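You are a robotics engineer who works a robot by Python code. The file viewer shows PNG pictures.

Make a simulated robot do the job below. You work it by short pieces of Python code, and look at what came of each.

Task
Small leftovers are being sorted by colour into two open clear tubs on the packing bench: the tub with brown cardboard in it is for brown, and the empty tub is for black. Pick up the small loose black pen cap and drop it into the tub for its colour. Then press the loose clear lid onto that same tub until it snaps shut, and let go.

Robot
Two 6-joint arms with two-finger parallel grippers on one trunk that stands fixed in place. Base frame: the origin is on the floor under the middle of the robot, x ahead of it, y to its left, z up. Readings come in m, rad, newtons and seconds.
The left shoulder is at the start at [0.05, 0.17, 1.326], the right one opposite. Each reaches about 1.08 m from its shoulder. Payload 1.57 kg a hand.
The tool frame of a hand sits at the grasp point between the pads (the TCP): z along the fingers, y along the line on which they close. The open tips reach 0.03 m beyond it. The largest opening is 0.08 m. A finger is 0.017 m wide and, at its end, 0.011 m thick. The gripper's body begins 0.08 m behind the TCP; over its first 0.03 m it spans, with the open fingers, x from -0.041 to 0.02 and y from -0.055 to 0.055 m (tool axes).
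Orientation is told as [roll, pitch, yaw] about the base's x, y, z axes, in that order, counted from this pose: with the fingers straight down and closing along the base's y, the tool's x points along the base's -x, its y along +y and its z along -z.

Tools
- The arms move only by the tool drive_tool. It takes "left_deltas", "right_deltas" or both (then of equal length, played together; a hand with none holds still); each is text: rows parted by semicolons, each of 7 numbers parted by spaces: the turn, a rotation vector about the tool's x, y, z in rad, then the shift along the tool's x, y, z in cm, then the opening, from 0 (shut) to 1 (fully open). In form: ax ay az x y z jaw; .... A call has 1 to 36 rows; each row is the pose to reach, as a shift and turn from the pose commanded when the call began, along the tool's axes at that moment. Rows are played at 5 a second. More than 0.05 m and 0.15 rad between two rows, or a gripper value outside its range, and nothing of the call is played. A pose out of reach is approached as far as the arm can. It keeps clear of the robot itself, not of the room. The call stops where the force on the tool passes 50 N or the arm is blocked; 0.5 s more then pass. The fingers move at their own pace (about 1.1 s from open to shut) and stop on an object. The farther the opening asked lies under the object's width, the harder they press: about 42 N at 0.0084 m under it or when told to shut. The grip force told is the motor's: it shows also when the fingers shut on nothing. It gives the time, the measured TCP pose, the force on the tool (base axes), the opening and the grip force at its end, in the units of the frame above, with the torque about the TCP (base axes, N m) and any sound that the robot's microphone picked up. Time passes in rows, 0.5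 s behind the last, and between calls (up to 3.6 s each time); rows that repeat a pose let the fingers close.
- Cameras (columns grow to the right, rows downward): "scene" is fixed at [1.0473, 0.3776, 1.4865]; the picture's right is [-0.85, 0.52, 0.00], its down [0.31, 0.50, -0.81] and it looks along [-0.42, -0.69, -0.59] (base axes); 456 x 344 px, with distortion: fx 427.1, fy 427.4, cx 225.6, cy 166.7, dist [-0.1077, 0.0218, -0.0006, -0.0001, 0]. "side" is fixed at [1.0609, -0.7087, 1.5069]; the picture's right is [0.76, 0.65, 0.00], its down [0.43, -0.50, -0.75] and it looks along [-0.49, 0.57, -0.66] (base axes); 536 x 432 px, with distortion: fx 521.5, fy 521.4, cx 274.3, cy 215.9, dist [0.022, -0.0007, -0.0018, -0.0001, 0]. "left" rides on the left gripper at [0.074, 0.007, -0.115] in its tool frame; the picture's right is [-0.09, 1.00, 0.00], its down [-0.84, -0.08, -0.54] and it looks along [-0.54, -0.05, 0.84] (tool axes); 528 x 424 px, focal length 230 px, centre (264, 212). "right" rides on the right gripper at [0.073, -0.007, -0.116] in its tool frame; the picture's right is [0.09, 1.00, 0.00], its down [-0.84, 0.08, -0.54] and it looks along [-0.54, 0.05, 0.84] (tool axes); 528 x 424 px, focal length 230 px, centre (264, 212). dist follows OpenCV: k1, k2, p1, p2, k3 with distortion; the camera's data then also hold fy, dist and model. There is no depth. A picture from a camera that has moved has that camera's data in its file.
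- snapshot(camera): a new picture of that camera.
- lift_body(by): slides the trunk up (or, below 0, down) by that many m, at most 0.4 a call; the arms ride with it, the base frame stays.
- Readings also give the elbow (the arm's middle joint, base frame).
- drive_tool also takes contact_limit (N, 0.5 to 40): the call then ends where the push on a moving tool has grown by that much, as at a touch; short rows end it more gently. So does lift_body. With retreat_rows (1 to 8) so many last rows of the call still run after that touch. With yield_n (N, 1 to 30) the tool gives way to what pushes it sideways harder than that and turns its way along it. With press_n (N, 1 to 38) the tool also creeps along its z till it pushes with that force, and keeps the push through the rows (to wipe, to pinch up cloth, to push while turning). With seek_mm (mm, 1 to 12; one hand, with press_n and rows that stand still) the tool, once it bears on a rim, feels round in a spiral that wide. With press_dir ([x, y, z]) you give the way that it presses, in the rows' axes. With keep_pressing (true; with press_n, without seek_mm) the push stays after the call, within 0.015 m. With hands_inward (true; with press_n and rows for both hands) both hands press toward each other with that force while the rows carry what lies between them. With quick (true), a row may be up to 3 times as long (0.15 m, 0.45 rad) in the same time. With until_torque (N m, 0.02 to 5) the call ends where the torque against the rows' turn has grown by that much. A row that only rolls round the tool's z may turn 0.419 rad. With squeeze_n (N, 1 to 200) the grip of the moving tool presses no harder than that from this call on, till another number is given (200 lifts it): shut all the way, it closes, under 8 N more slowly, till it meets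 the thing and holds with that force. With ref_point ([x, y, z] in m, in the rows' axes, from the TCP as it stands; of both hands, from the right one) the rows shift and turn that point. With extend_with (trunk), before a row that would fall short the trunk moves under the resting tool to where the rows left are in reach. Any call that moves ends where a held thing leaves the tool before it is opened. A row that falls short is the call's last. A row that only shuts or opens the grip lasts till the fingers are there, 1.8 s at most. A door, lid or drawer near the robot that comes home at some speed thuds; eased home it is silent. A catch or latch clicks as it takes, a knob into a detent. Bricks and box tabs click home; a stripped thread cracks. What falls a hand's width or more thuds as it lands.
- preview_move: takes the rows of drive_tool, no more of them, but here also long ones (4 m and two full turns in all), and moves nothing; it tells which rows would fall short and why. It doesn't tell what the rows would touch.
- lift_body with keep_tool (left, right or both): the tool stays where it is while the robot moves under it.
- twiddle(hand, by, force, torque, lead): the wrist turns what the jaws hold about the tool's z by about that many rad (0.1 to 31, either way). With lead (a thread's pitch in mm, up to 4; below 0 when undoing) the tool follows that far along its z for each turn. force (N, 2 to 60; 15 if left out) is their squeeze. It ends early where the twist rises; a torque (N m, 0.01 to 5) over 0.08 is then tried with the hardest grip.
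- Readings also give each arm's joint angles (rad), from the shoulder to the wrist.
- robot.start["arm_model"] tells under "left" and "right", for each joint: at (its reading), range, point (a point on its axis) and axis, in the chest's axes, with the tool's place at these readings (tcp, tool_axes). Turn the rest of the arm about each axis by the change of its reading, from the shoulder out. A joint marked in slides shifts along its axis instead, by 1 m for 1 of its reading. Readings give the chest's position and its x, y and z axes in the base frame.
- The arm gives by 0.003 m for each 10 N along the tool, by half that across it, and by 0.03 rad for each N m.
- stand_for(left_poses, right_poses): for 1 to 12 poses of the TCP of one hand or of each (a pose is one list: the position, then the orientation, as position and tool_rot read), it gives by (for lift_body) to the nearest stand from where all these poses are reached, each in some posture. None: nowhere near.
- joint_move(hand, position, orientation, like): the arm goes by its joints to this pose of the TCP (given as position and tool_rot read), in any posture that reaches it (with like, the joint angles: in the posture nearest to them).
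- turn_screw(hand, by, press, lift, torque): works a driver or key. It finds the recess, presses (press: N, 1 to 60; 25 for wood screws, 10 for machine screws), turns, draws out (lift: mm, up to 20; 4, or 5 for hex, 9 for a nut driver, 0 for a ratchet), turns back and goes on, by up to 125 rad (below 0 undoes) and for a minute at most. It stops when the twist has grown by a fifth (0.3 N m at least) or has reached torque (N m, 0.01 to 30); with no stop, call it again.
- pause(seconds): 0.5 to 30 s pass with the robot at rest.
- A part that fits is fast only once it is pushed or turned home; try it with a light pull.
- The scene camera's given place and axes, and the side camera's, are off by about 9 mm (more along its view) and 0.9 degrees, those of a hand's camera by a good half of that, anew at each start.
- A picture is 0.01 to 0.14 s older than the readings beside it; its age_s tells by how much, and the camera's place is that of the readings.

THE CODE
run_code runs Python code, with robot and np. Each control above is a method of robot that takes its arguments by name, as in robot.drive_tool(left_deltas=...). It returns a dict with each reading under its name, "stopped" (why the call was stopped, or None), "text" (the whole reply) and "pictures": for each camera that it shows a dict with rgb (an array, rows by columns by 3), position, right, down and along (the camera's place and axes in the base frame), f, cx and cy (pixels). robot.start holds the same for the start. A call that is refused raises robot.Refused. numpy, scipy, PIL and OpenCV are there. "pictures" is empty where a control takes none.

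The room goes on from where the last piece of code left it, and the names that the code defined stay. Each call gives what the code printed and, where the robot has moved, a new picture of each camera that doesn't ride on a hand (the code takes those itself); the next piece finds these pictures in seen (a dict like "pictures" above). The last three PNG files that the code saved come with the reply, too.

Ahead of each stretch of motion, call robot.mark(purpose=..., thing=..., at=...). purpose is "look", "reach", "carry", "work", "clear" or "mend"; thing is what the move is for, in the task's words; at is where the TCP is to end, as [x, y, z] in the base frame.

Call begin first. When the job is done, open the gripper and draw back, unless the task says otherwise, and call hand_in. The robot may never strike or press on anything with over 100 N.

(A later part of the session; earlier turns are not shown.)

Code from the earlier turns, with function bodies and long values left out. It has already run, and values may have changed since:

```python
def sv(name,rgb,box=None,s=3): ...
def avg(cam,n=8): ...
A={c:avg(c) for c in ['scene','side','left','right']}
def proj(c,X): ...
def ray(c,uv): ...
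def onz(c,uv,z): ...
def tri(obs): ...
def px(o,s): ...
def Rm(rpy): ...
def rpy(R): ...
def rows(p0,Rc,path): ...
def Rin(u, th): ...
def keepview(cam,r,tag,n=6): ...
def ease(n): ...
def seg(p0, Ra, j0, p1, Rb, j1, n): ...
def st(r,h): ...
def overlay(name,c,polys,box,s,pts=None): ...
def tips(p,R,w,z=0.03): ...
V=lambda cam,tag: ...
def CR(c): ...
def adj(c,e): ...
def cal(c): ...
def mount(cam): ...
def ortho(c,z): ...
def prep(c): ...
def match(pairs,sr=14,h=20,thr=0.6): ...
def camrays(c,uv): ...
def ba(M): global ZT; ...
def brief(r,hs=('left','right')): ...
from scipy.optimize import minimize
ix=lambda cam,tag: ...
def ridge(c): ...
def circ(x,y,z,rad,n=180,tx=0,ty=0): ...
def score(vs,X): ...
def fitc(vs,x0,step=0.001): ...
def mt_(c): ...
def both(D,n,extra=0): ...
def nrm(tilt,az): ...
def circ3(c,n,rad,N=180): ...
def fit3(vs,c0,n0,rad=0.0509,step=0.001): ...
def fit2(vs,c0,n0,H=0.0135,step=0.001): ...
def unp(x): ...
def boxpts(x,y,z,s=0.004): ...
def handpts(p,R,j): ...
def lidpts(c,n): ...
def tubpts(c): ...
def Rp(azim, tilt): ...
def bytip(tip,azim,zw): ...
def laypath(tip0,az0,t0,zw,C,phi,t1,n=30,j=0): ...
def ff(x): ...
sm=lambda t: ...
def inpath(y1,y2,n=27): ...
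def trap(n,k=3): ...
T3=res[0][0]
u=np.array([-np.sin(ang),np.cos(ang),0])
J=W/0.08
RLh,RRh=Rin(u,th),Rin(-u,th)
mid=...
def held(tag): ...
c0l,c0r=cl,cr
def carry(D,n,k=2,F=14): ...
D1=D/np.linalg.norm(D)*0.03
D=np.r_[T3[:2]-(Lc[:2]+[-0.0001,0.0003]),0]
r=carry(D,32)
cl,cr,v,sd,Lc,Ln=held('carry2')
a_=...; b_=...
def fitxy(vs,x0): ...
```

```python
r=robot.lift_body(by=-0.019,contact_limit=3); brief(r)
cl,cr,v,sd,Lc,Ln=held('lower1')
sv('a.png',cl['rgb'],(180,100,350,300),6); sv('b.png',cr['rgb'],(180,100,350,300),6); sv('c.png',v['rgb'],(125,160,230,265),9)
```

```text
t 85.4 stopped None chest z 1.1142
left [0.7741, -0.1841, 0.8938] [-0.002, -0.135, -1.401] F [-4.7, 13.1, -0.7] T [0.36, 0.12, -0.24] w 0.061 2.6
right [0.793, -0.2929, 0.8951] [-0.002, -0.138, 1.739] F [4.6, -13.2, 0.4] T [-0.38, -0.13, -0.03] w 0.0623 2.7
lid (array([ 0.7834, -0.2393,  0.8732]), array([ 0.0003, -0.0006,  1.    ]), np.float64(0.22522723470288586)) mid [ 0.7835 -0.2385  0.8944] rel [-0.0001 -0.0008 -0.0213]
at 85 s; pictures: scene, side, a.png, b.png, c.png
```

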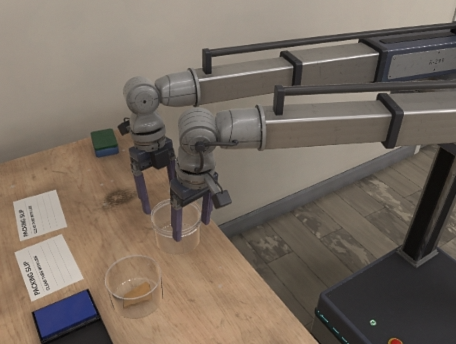

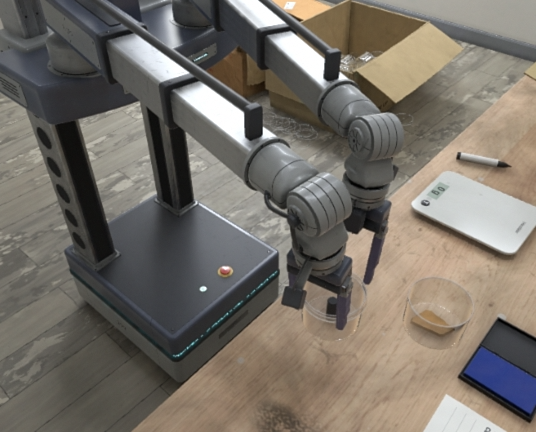

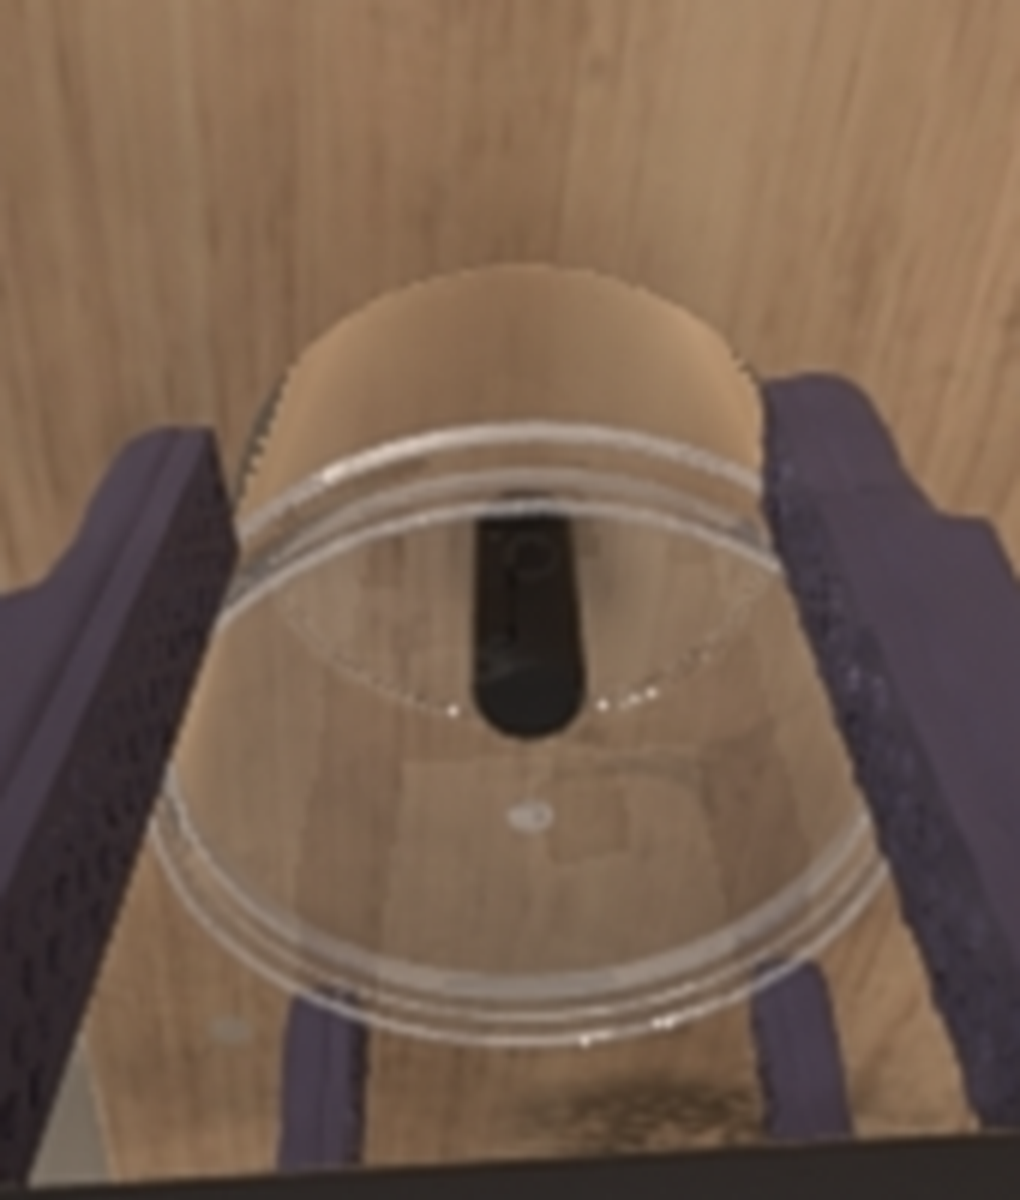

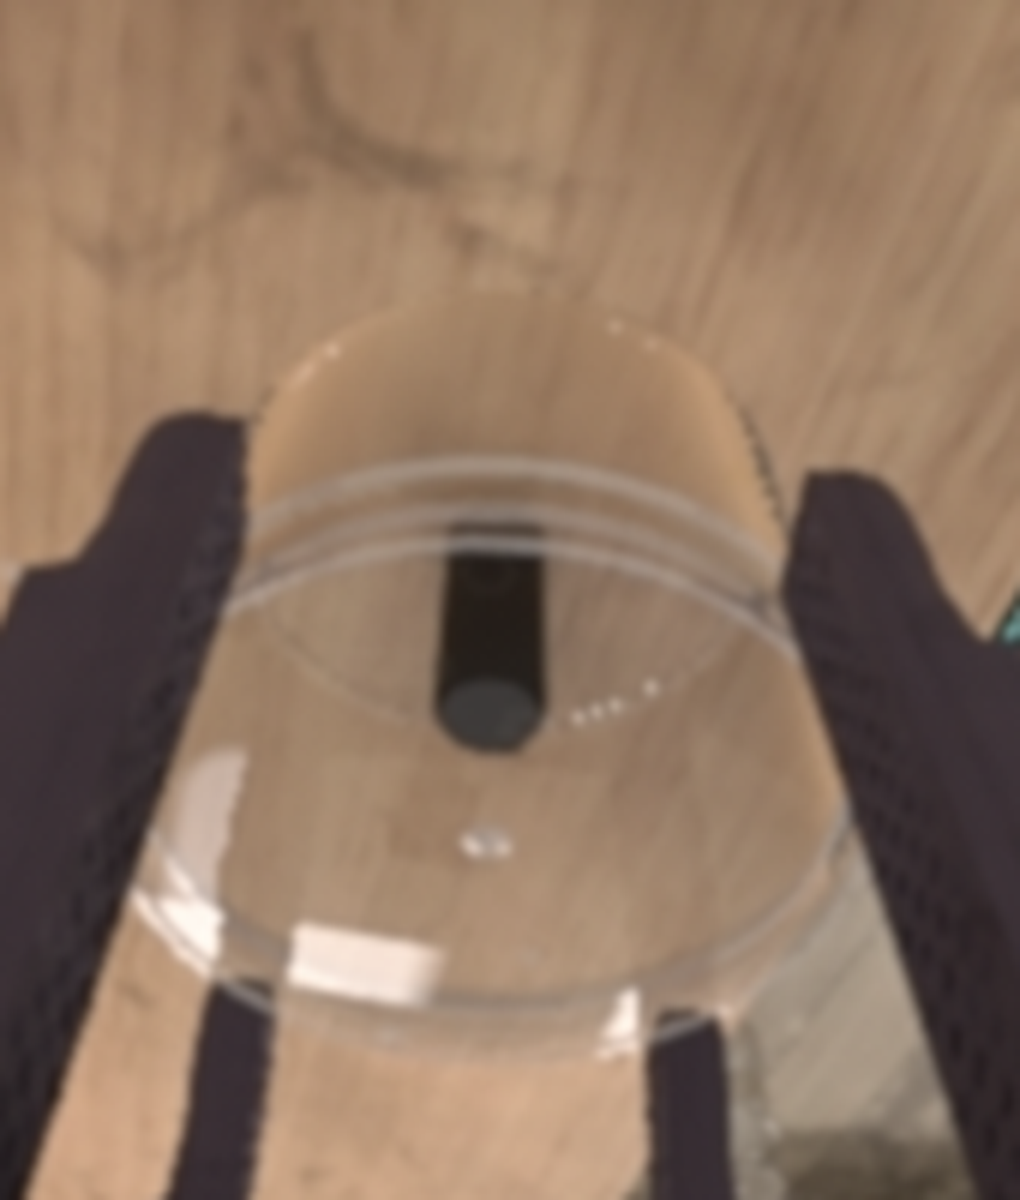

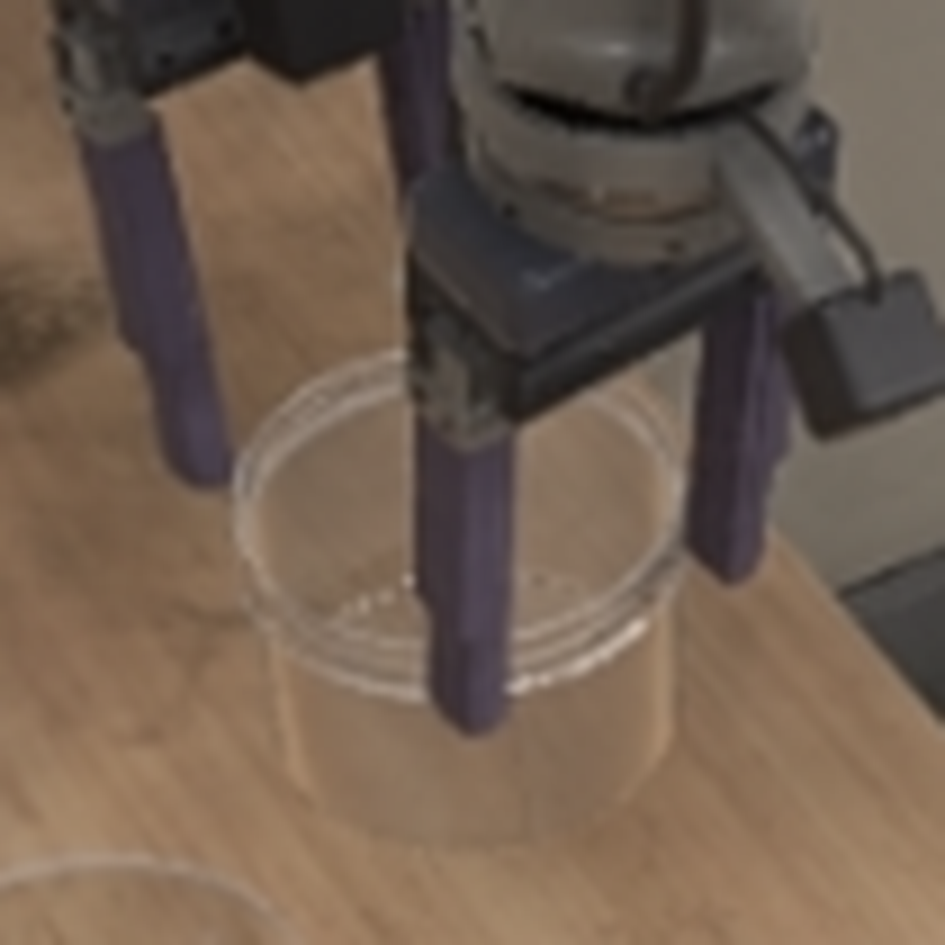

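```python
robot.mark(purpose='work',thing='clear lid',at=[0.793,-0.293,0.888])
r=robot.lift_body(by=-0.007,contact_limit=10); brief(r)
cl,cr,v,sd,Lc,Ln=held('lower2')
sv('a.png',cl['rgb'],(180,100,350,300),6); sv('b.png',cr['rgb'],(180,100,350,300),6); sv('c.png',v['rgb'],(125,160,230,265),9)
```

```text
t 86.6 stopped None chest z 1.1067
left [0.7734, -0.1848, 0.8888] [-0.002, -0.135, -1.401] F [-3.3, 13.1, 4.8] T [0.31, 0.12, -0.2] w 0.061 2.5
right [0.7935, -0.2922, 0.8897] [-0.004, -0.14, 1.739] F [5.8, -14.0, 5.8] T [-0.35, -0.13, -0.03] w 0.0623 2.7
heard : snap
lid (array([ 0.7833, -0.2387,  0.8683]), array([-0.0031,  0.0003,  1.    ]), np.float64(0.2497971647043645)) mid [ 0.7834 -0.2385  0.8893] rel [-0.0001 -0.0002 -0.021 ]
at 87 s; pictures: scene, side, a.png, b.png, c.png
```

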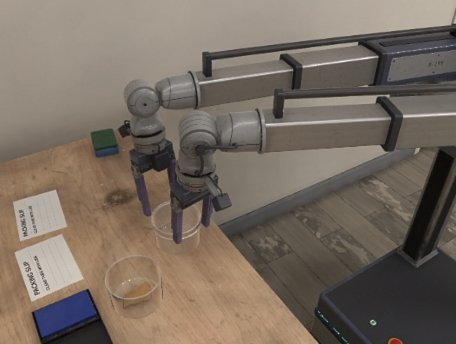

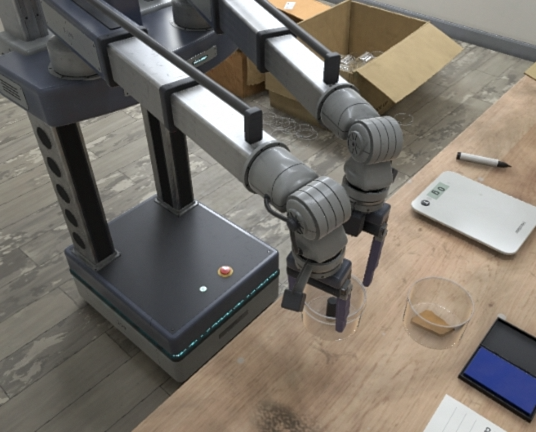

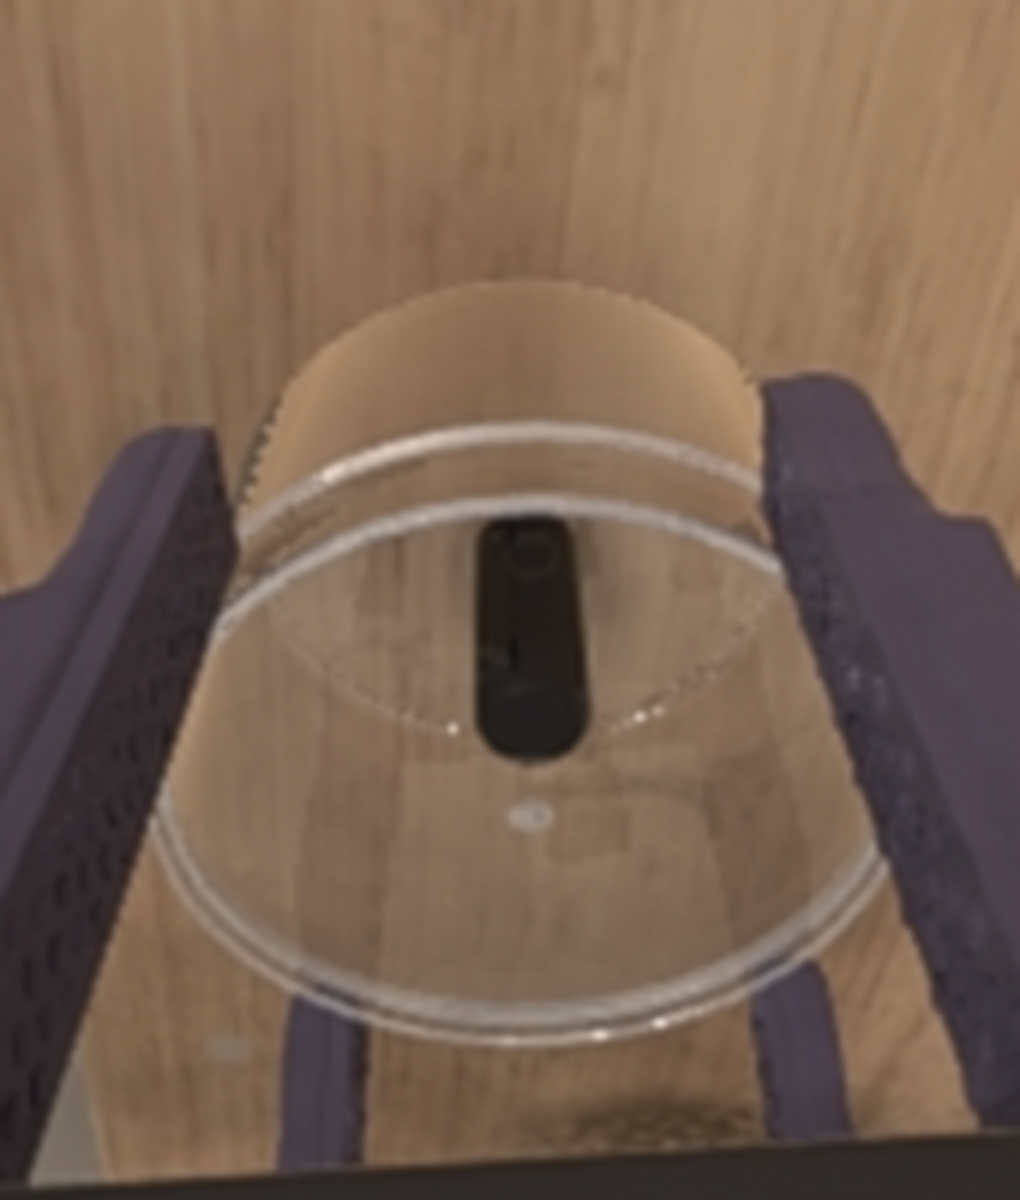

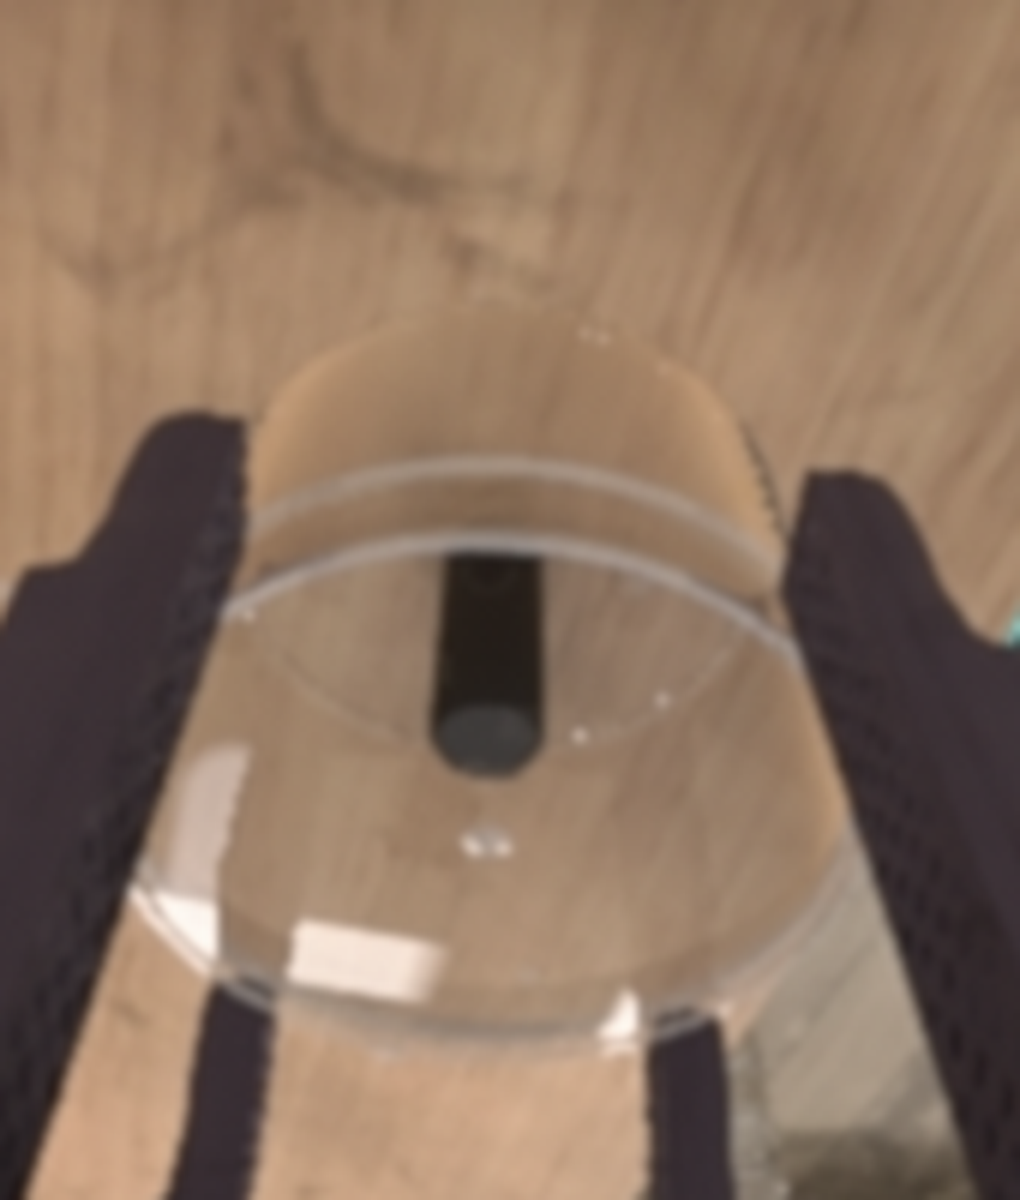

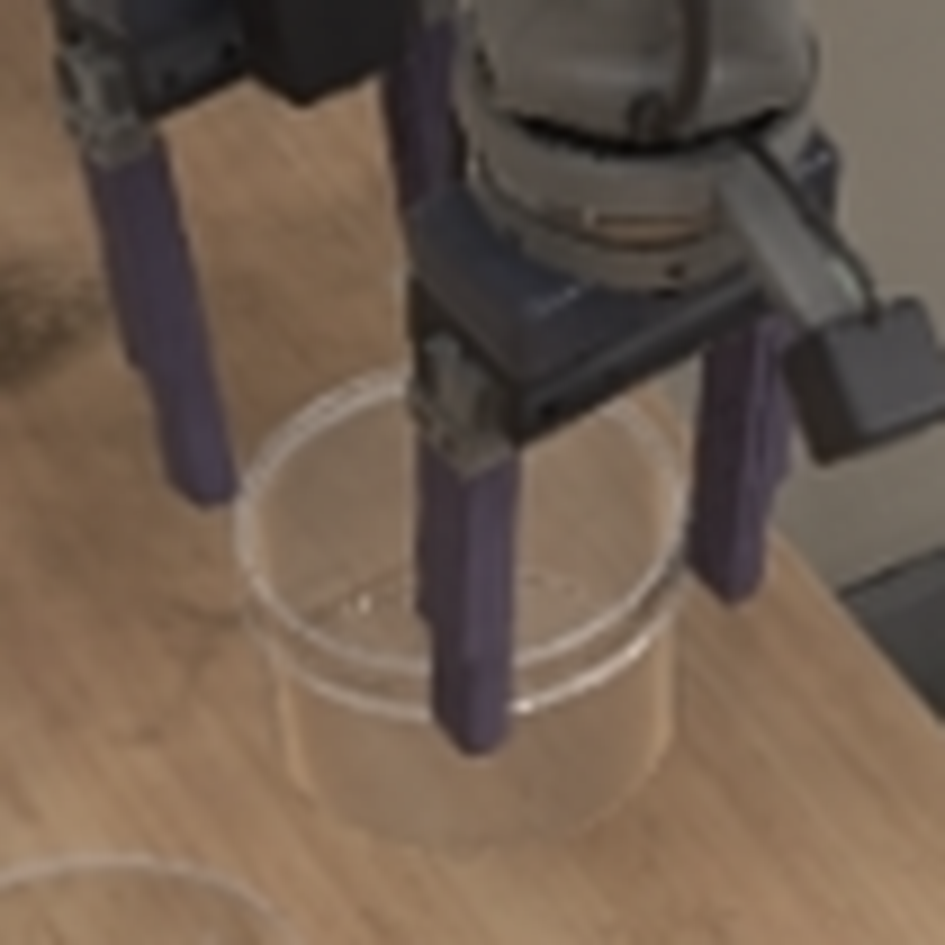

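```python
c0l,c0r,v0=cl,cr,v
robot.mark(purpose='work',thing='clear lid',at=[0.793,-0.293,0.895])
r=robot.lift_body(by=0.007,contact_limit=12); brief(r)
cl,cr,v,sd,Lc,Ln=held('pull')
sv('a.png',np.hstack([c0l['rgb'][130:290,190:340],cl['rgb'][130:290,190:340]]),s=4.5)
sv('b.png',np.hstack([v0['rgb'][185:260,145:210],v['rgb'][185:260,145:210]]),s=10)
```

```text
t 87.6 stopped None chest z 1.1127
left [0.7738, -0.185, 0.8954] [-0.002, -0.133, -1.399] F [-4.3, 14.0, 0.0] T [0.41, 0.16, -0.15] w 0.061 2.7
right [0.7937, -0.2926, 0.8942] [-0.002, -0.14, 1.739] F [3.7, -13.6, -0.5] T [-0.42, -0.16, 0.07] w 0.0627 2.4
lid (array([ 0.7837, -0.2388,  0.8731]), array([-0.009 ,  0.0028,  1.    ]), np.float64(0.24641419735201409)) mid [ 0.7837 -0.2388  0.8948] rel [-0.0001  0.     -0.0217]
at 88 s; pictures: scene, side, a.png, b.png
```

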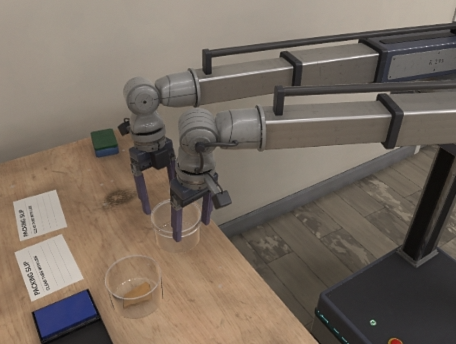

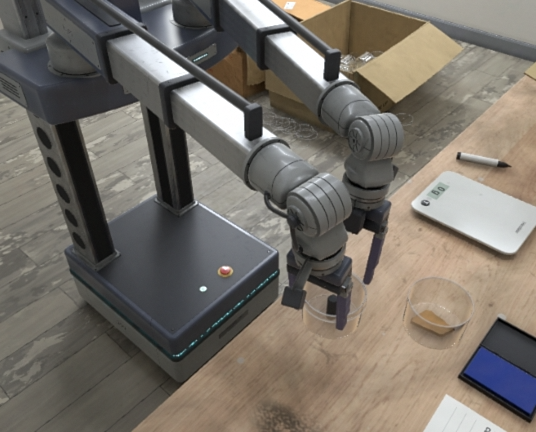

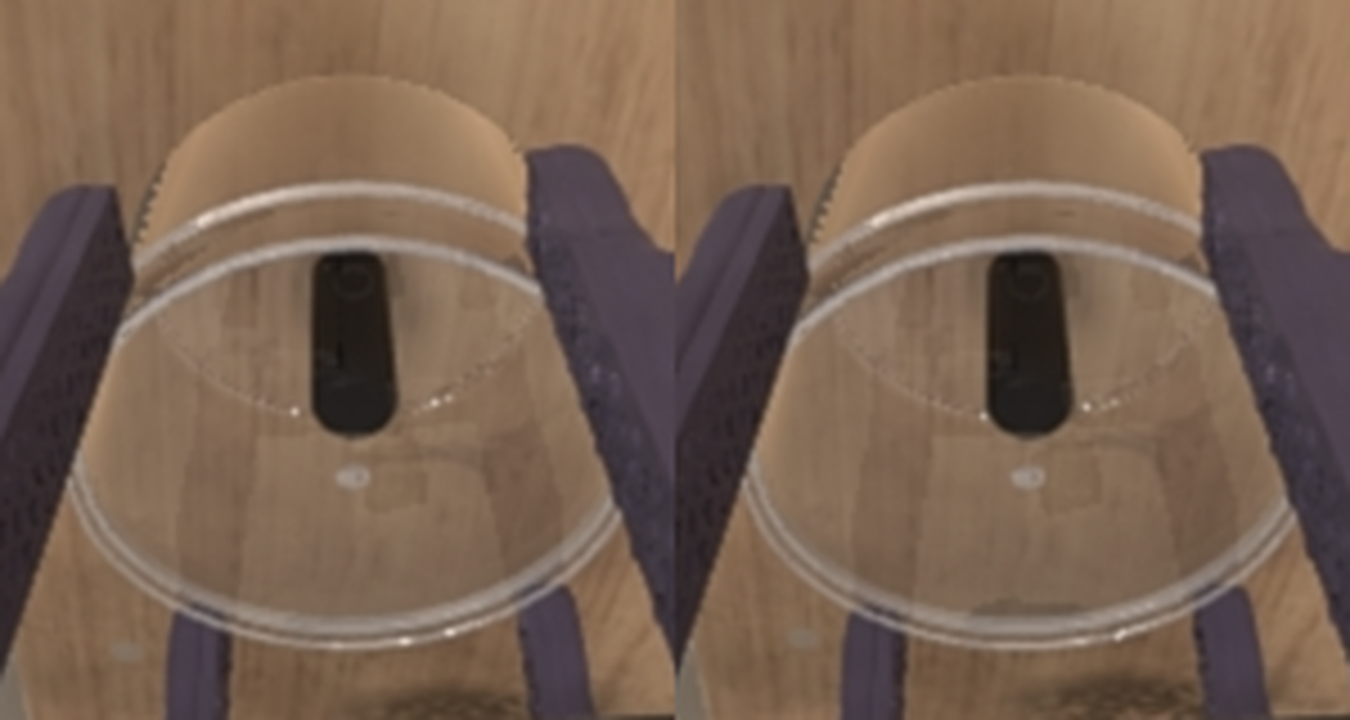

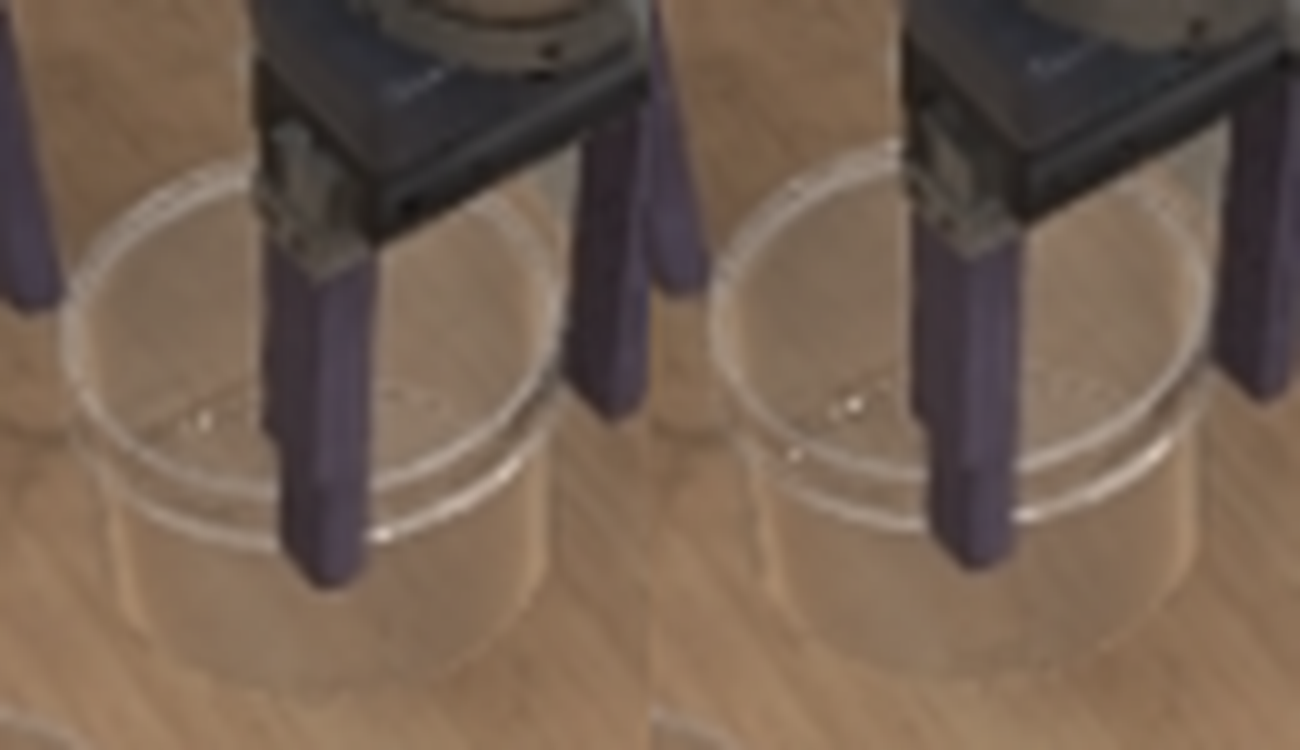

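```python
robot.mark(purpose='work',thing='clear lid',at=[0.793,-0.293,0.889])
r=robot.lift_body(by=-0.0062,contact_limit=8); brief(r)
robot.mark(purpose='clear',thing='clear lid',at=[0.797,-0.312,1.01])
ss=ease(6)
r=robot.drive_tool(left_deltas=rows(np.zeros(3),RLh,[(u*0.022*s,RLh,J+(1-J)*s) for s in ss]),right_deltas=rows(np.zeros(3),RRh,[(-u*0.022*s,RRh,J+(1-J)*s) for s in ss])); brief(r)
if r['stopped'] is None and abs(r['left_wrist_force'][1])<2.5:
    r=robot.lift_body(by=0.12); brief(r)
cl=keepview('left',r,'end');cr=keepview('right',r,'end');v=keepview('scene',r,'end');sd=keepview('side',r,'end')
print(fit3([cl,cr,v,sd],np.array([0.7835,-0.2388,0.868]),np.array([0,0,1.])))
sv('a.png',cl['rgb'],s=2); sv('b.png',np.hstack([A['side']['rgb'][140:432,220:536],sd['rgb'][140:432,220:536]]),s=2.2); sv('c.png',v['rgb'],(90,160,240,330),6)
```

```text
t 88.5 stopped None chest z 1.1083
left [0.7736, -0.1837, 0.89] [-0.002, -0.133, -1.399] F [-3.2, 12.8, -0.7] T [0.36, 0.16, -0.18] w 0.061 2.1
right [0.7929, -0.2922, 0.8885] [-0.003, -0.139, 1.74] F [3.7, -14.1, 0.4] T [-0.39, -0.13, 0.04] w 0.0627 2.8
t 90.2 stopped None chest z 1.1078
left [0.7727, -0.1691, 0.8896] [-0.002, -0.156, -1.404] F [-0.3, -0.3, 0.3] T [-0.03, 0.0, 0.0] w 0.0787 0.0
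right [0.7963, -0.3076, 0.8892] [0.004, -0.159, 1.749] F [-0.3, 0.1, 0.4] T [0.01, 0.02, 0.0] w 0.079 0.1
t 91.9 stopped None chest z 1.2303
left [0.7722, -0.1696, 1.0109] [0.0, -0.154, -1.404] F [0.5, -0.3, -0.5] T [0.01, -0.03, 0.01] w 0.0787 0.1
right [0.7956, -0.3079, 1.011] [0.004, -0.159, 1.749] F [0.1, 0.7, 0.1] T [-0.02, -0.02, 0.02] w 0.079 0.1
(array([ 0.7811, -0.2384,  0.8674]), array([-0.0022, -0.0152,  0.9999]), np.float64(0.2693616627102311))
at 92 s; pictures: scene, side, a.png, b.png, c.png
```

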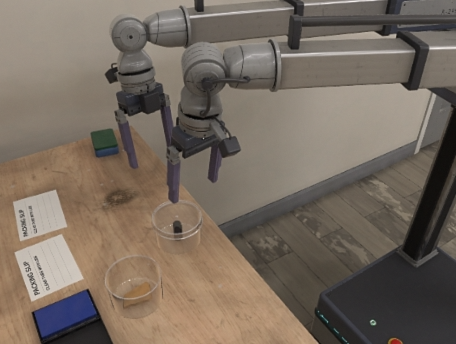

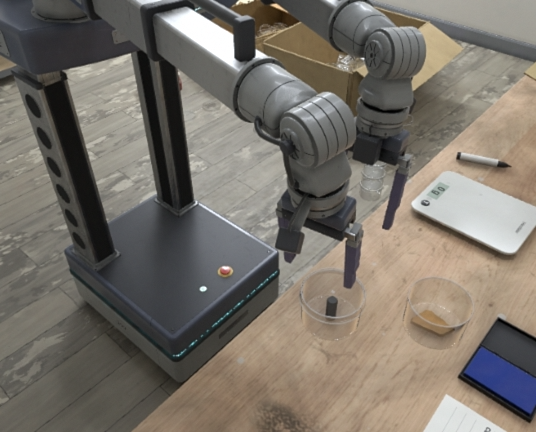

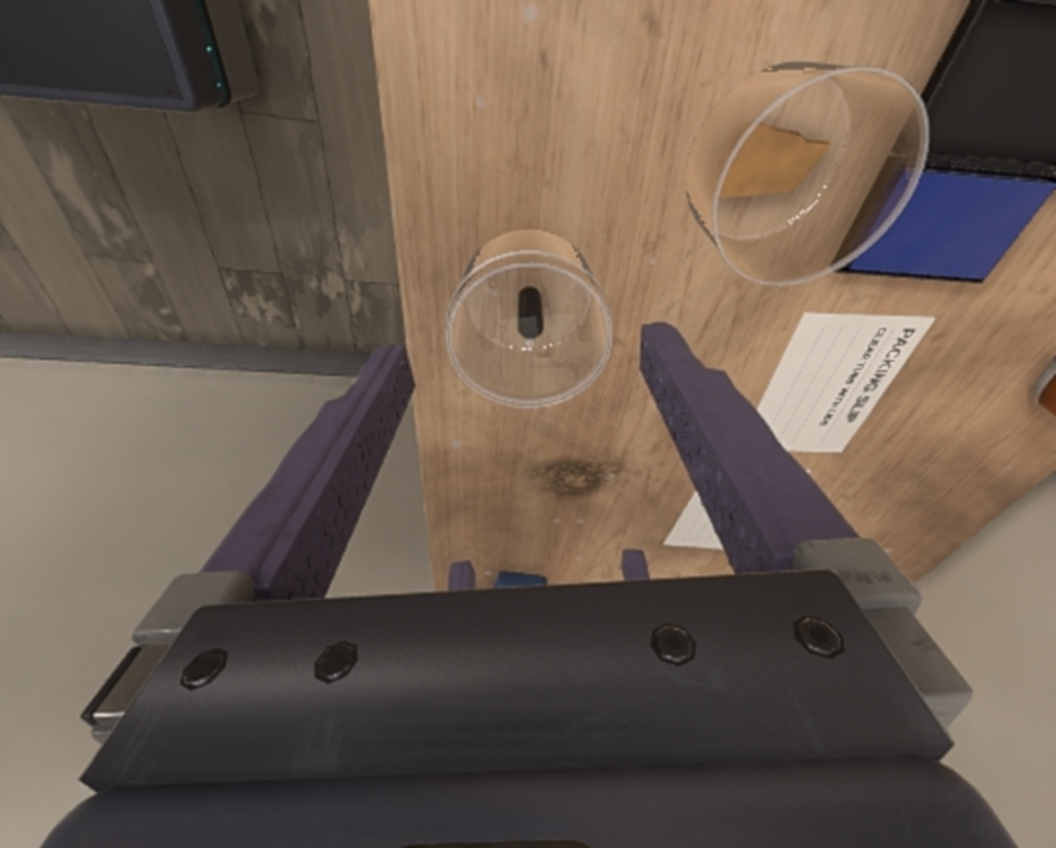

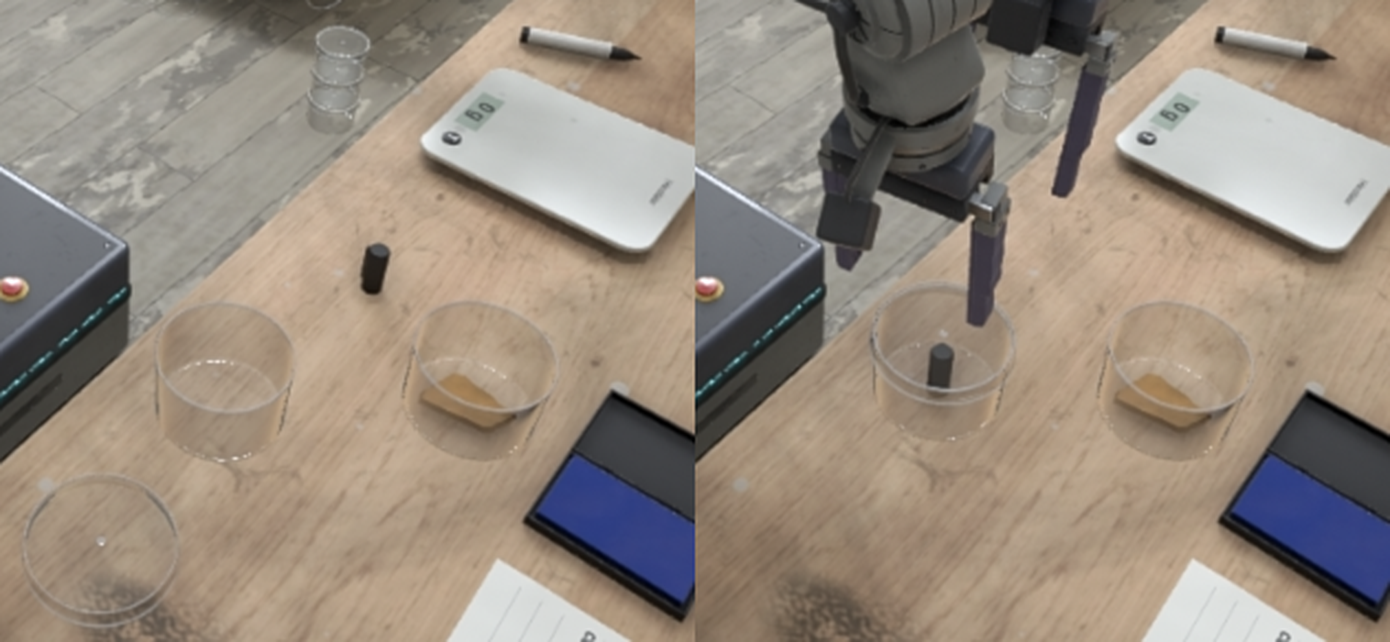

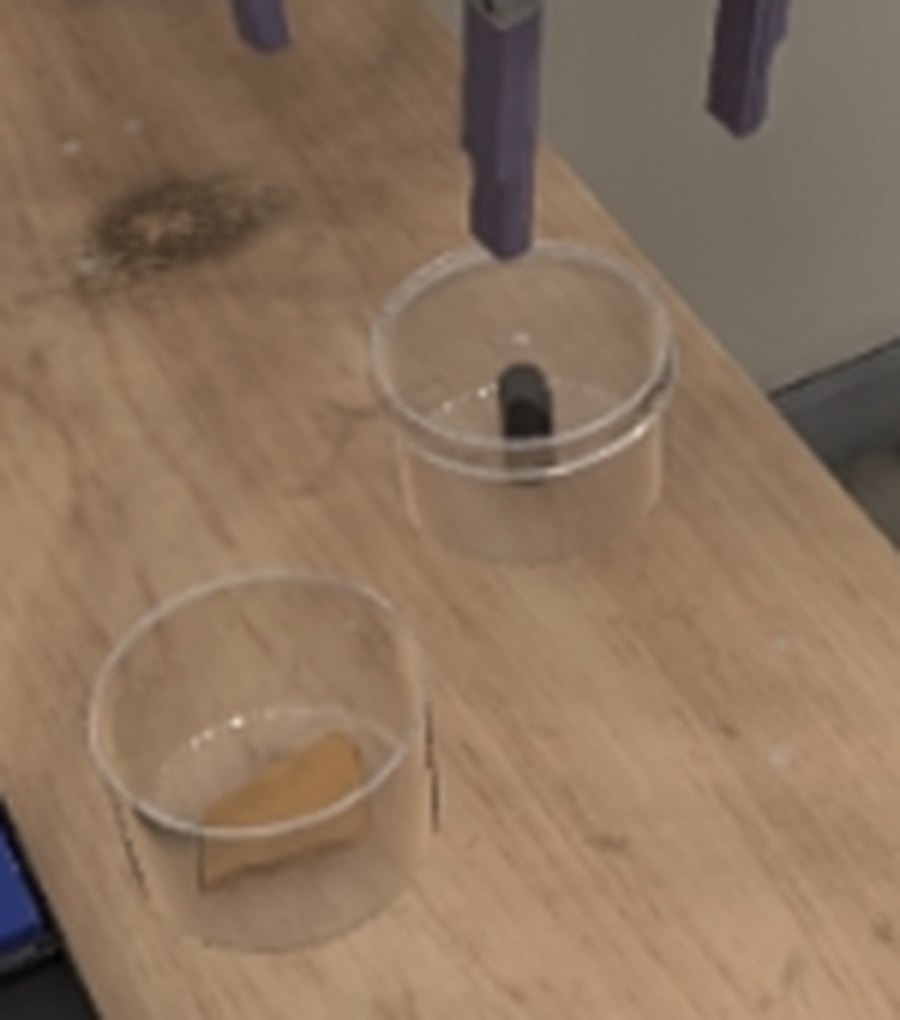

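Request:
hand_in()

```text
Handed in.
```

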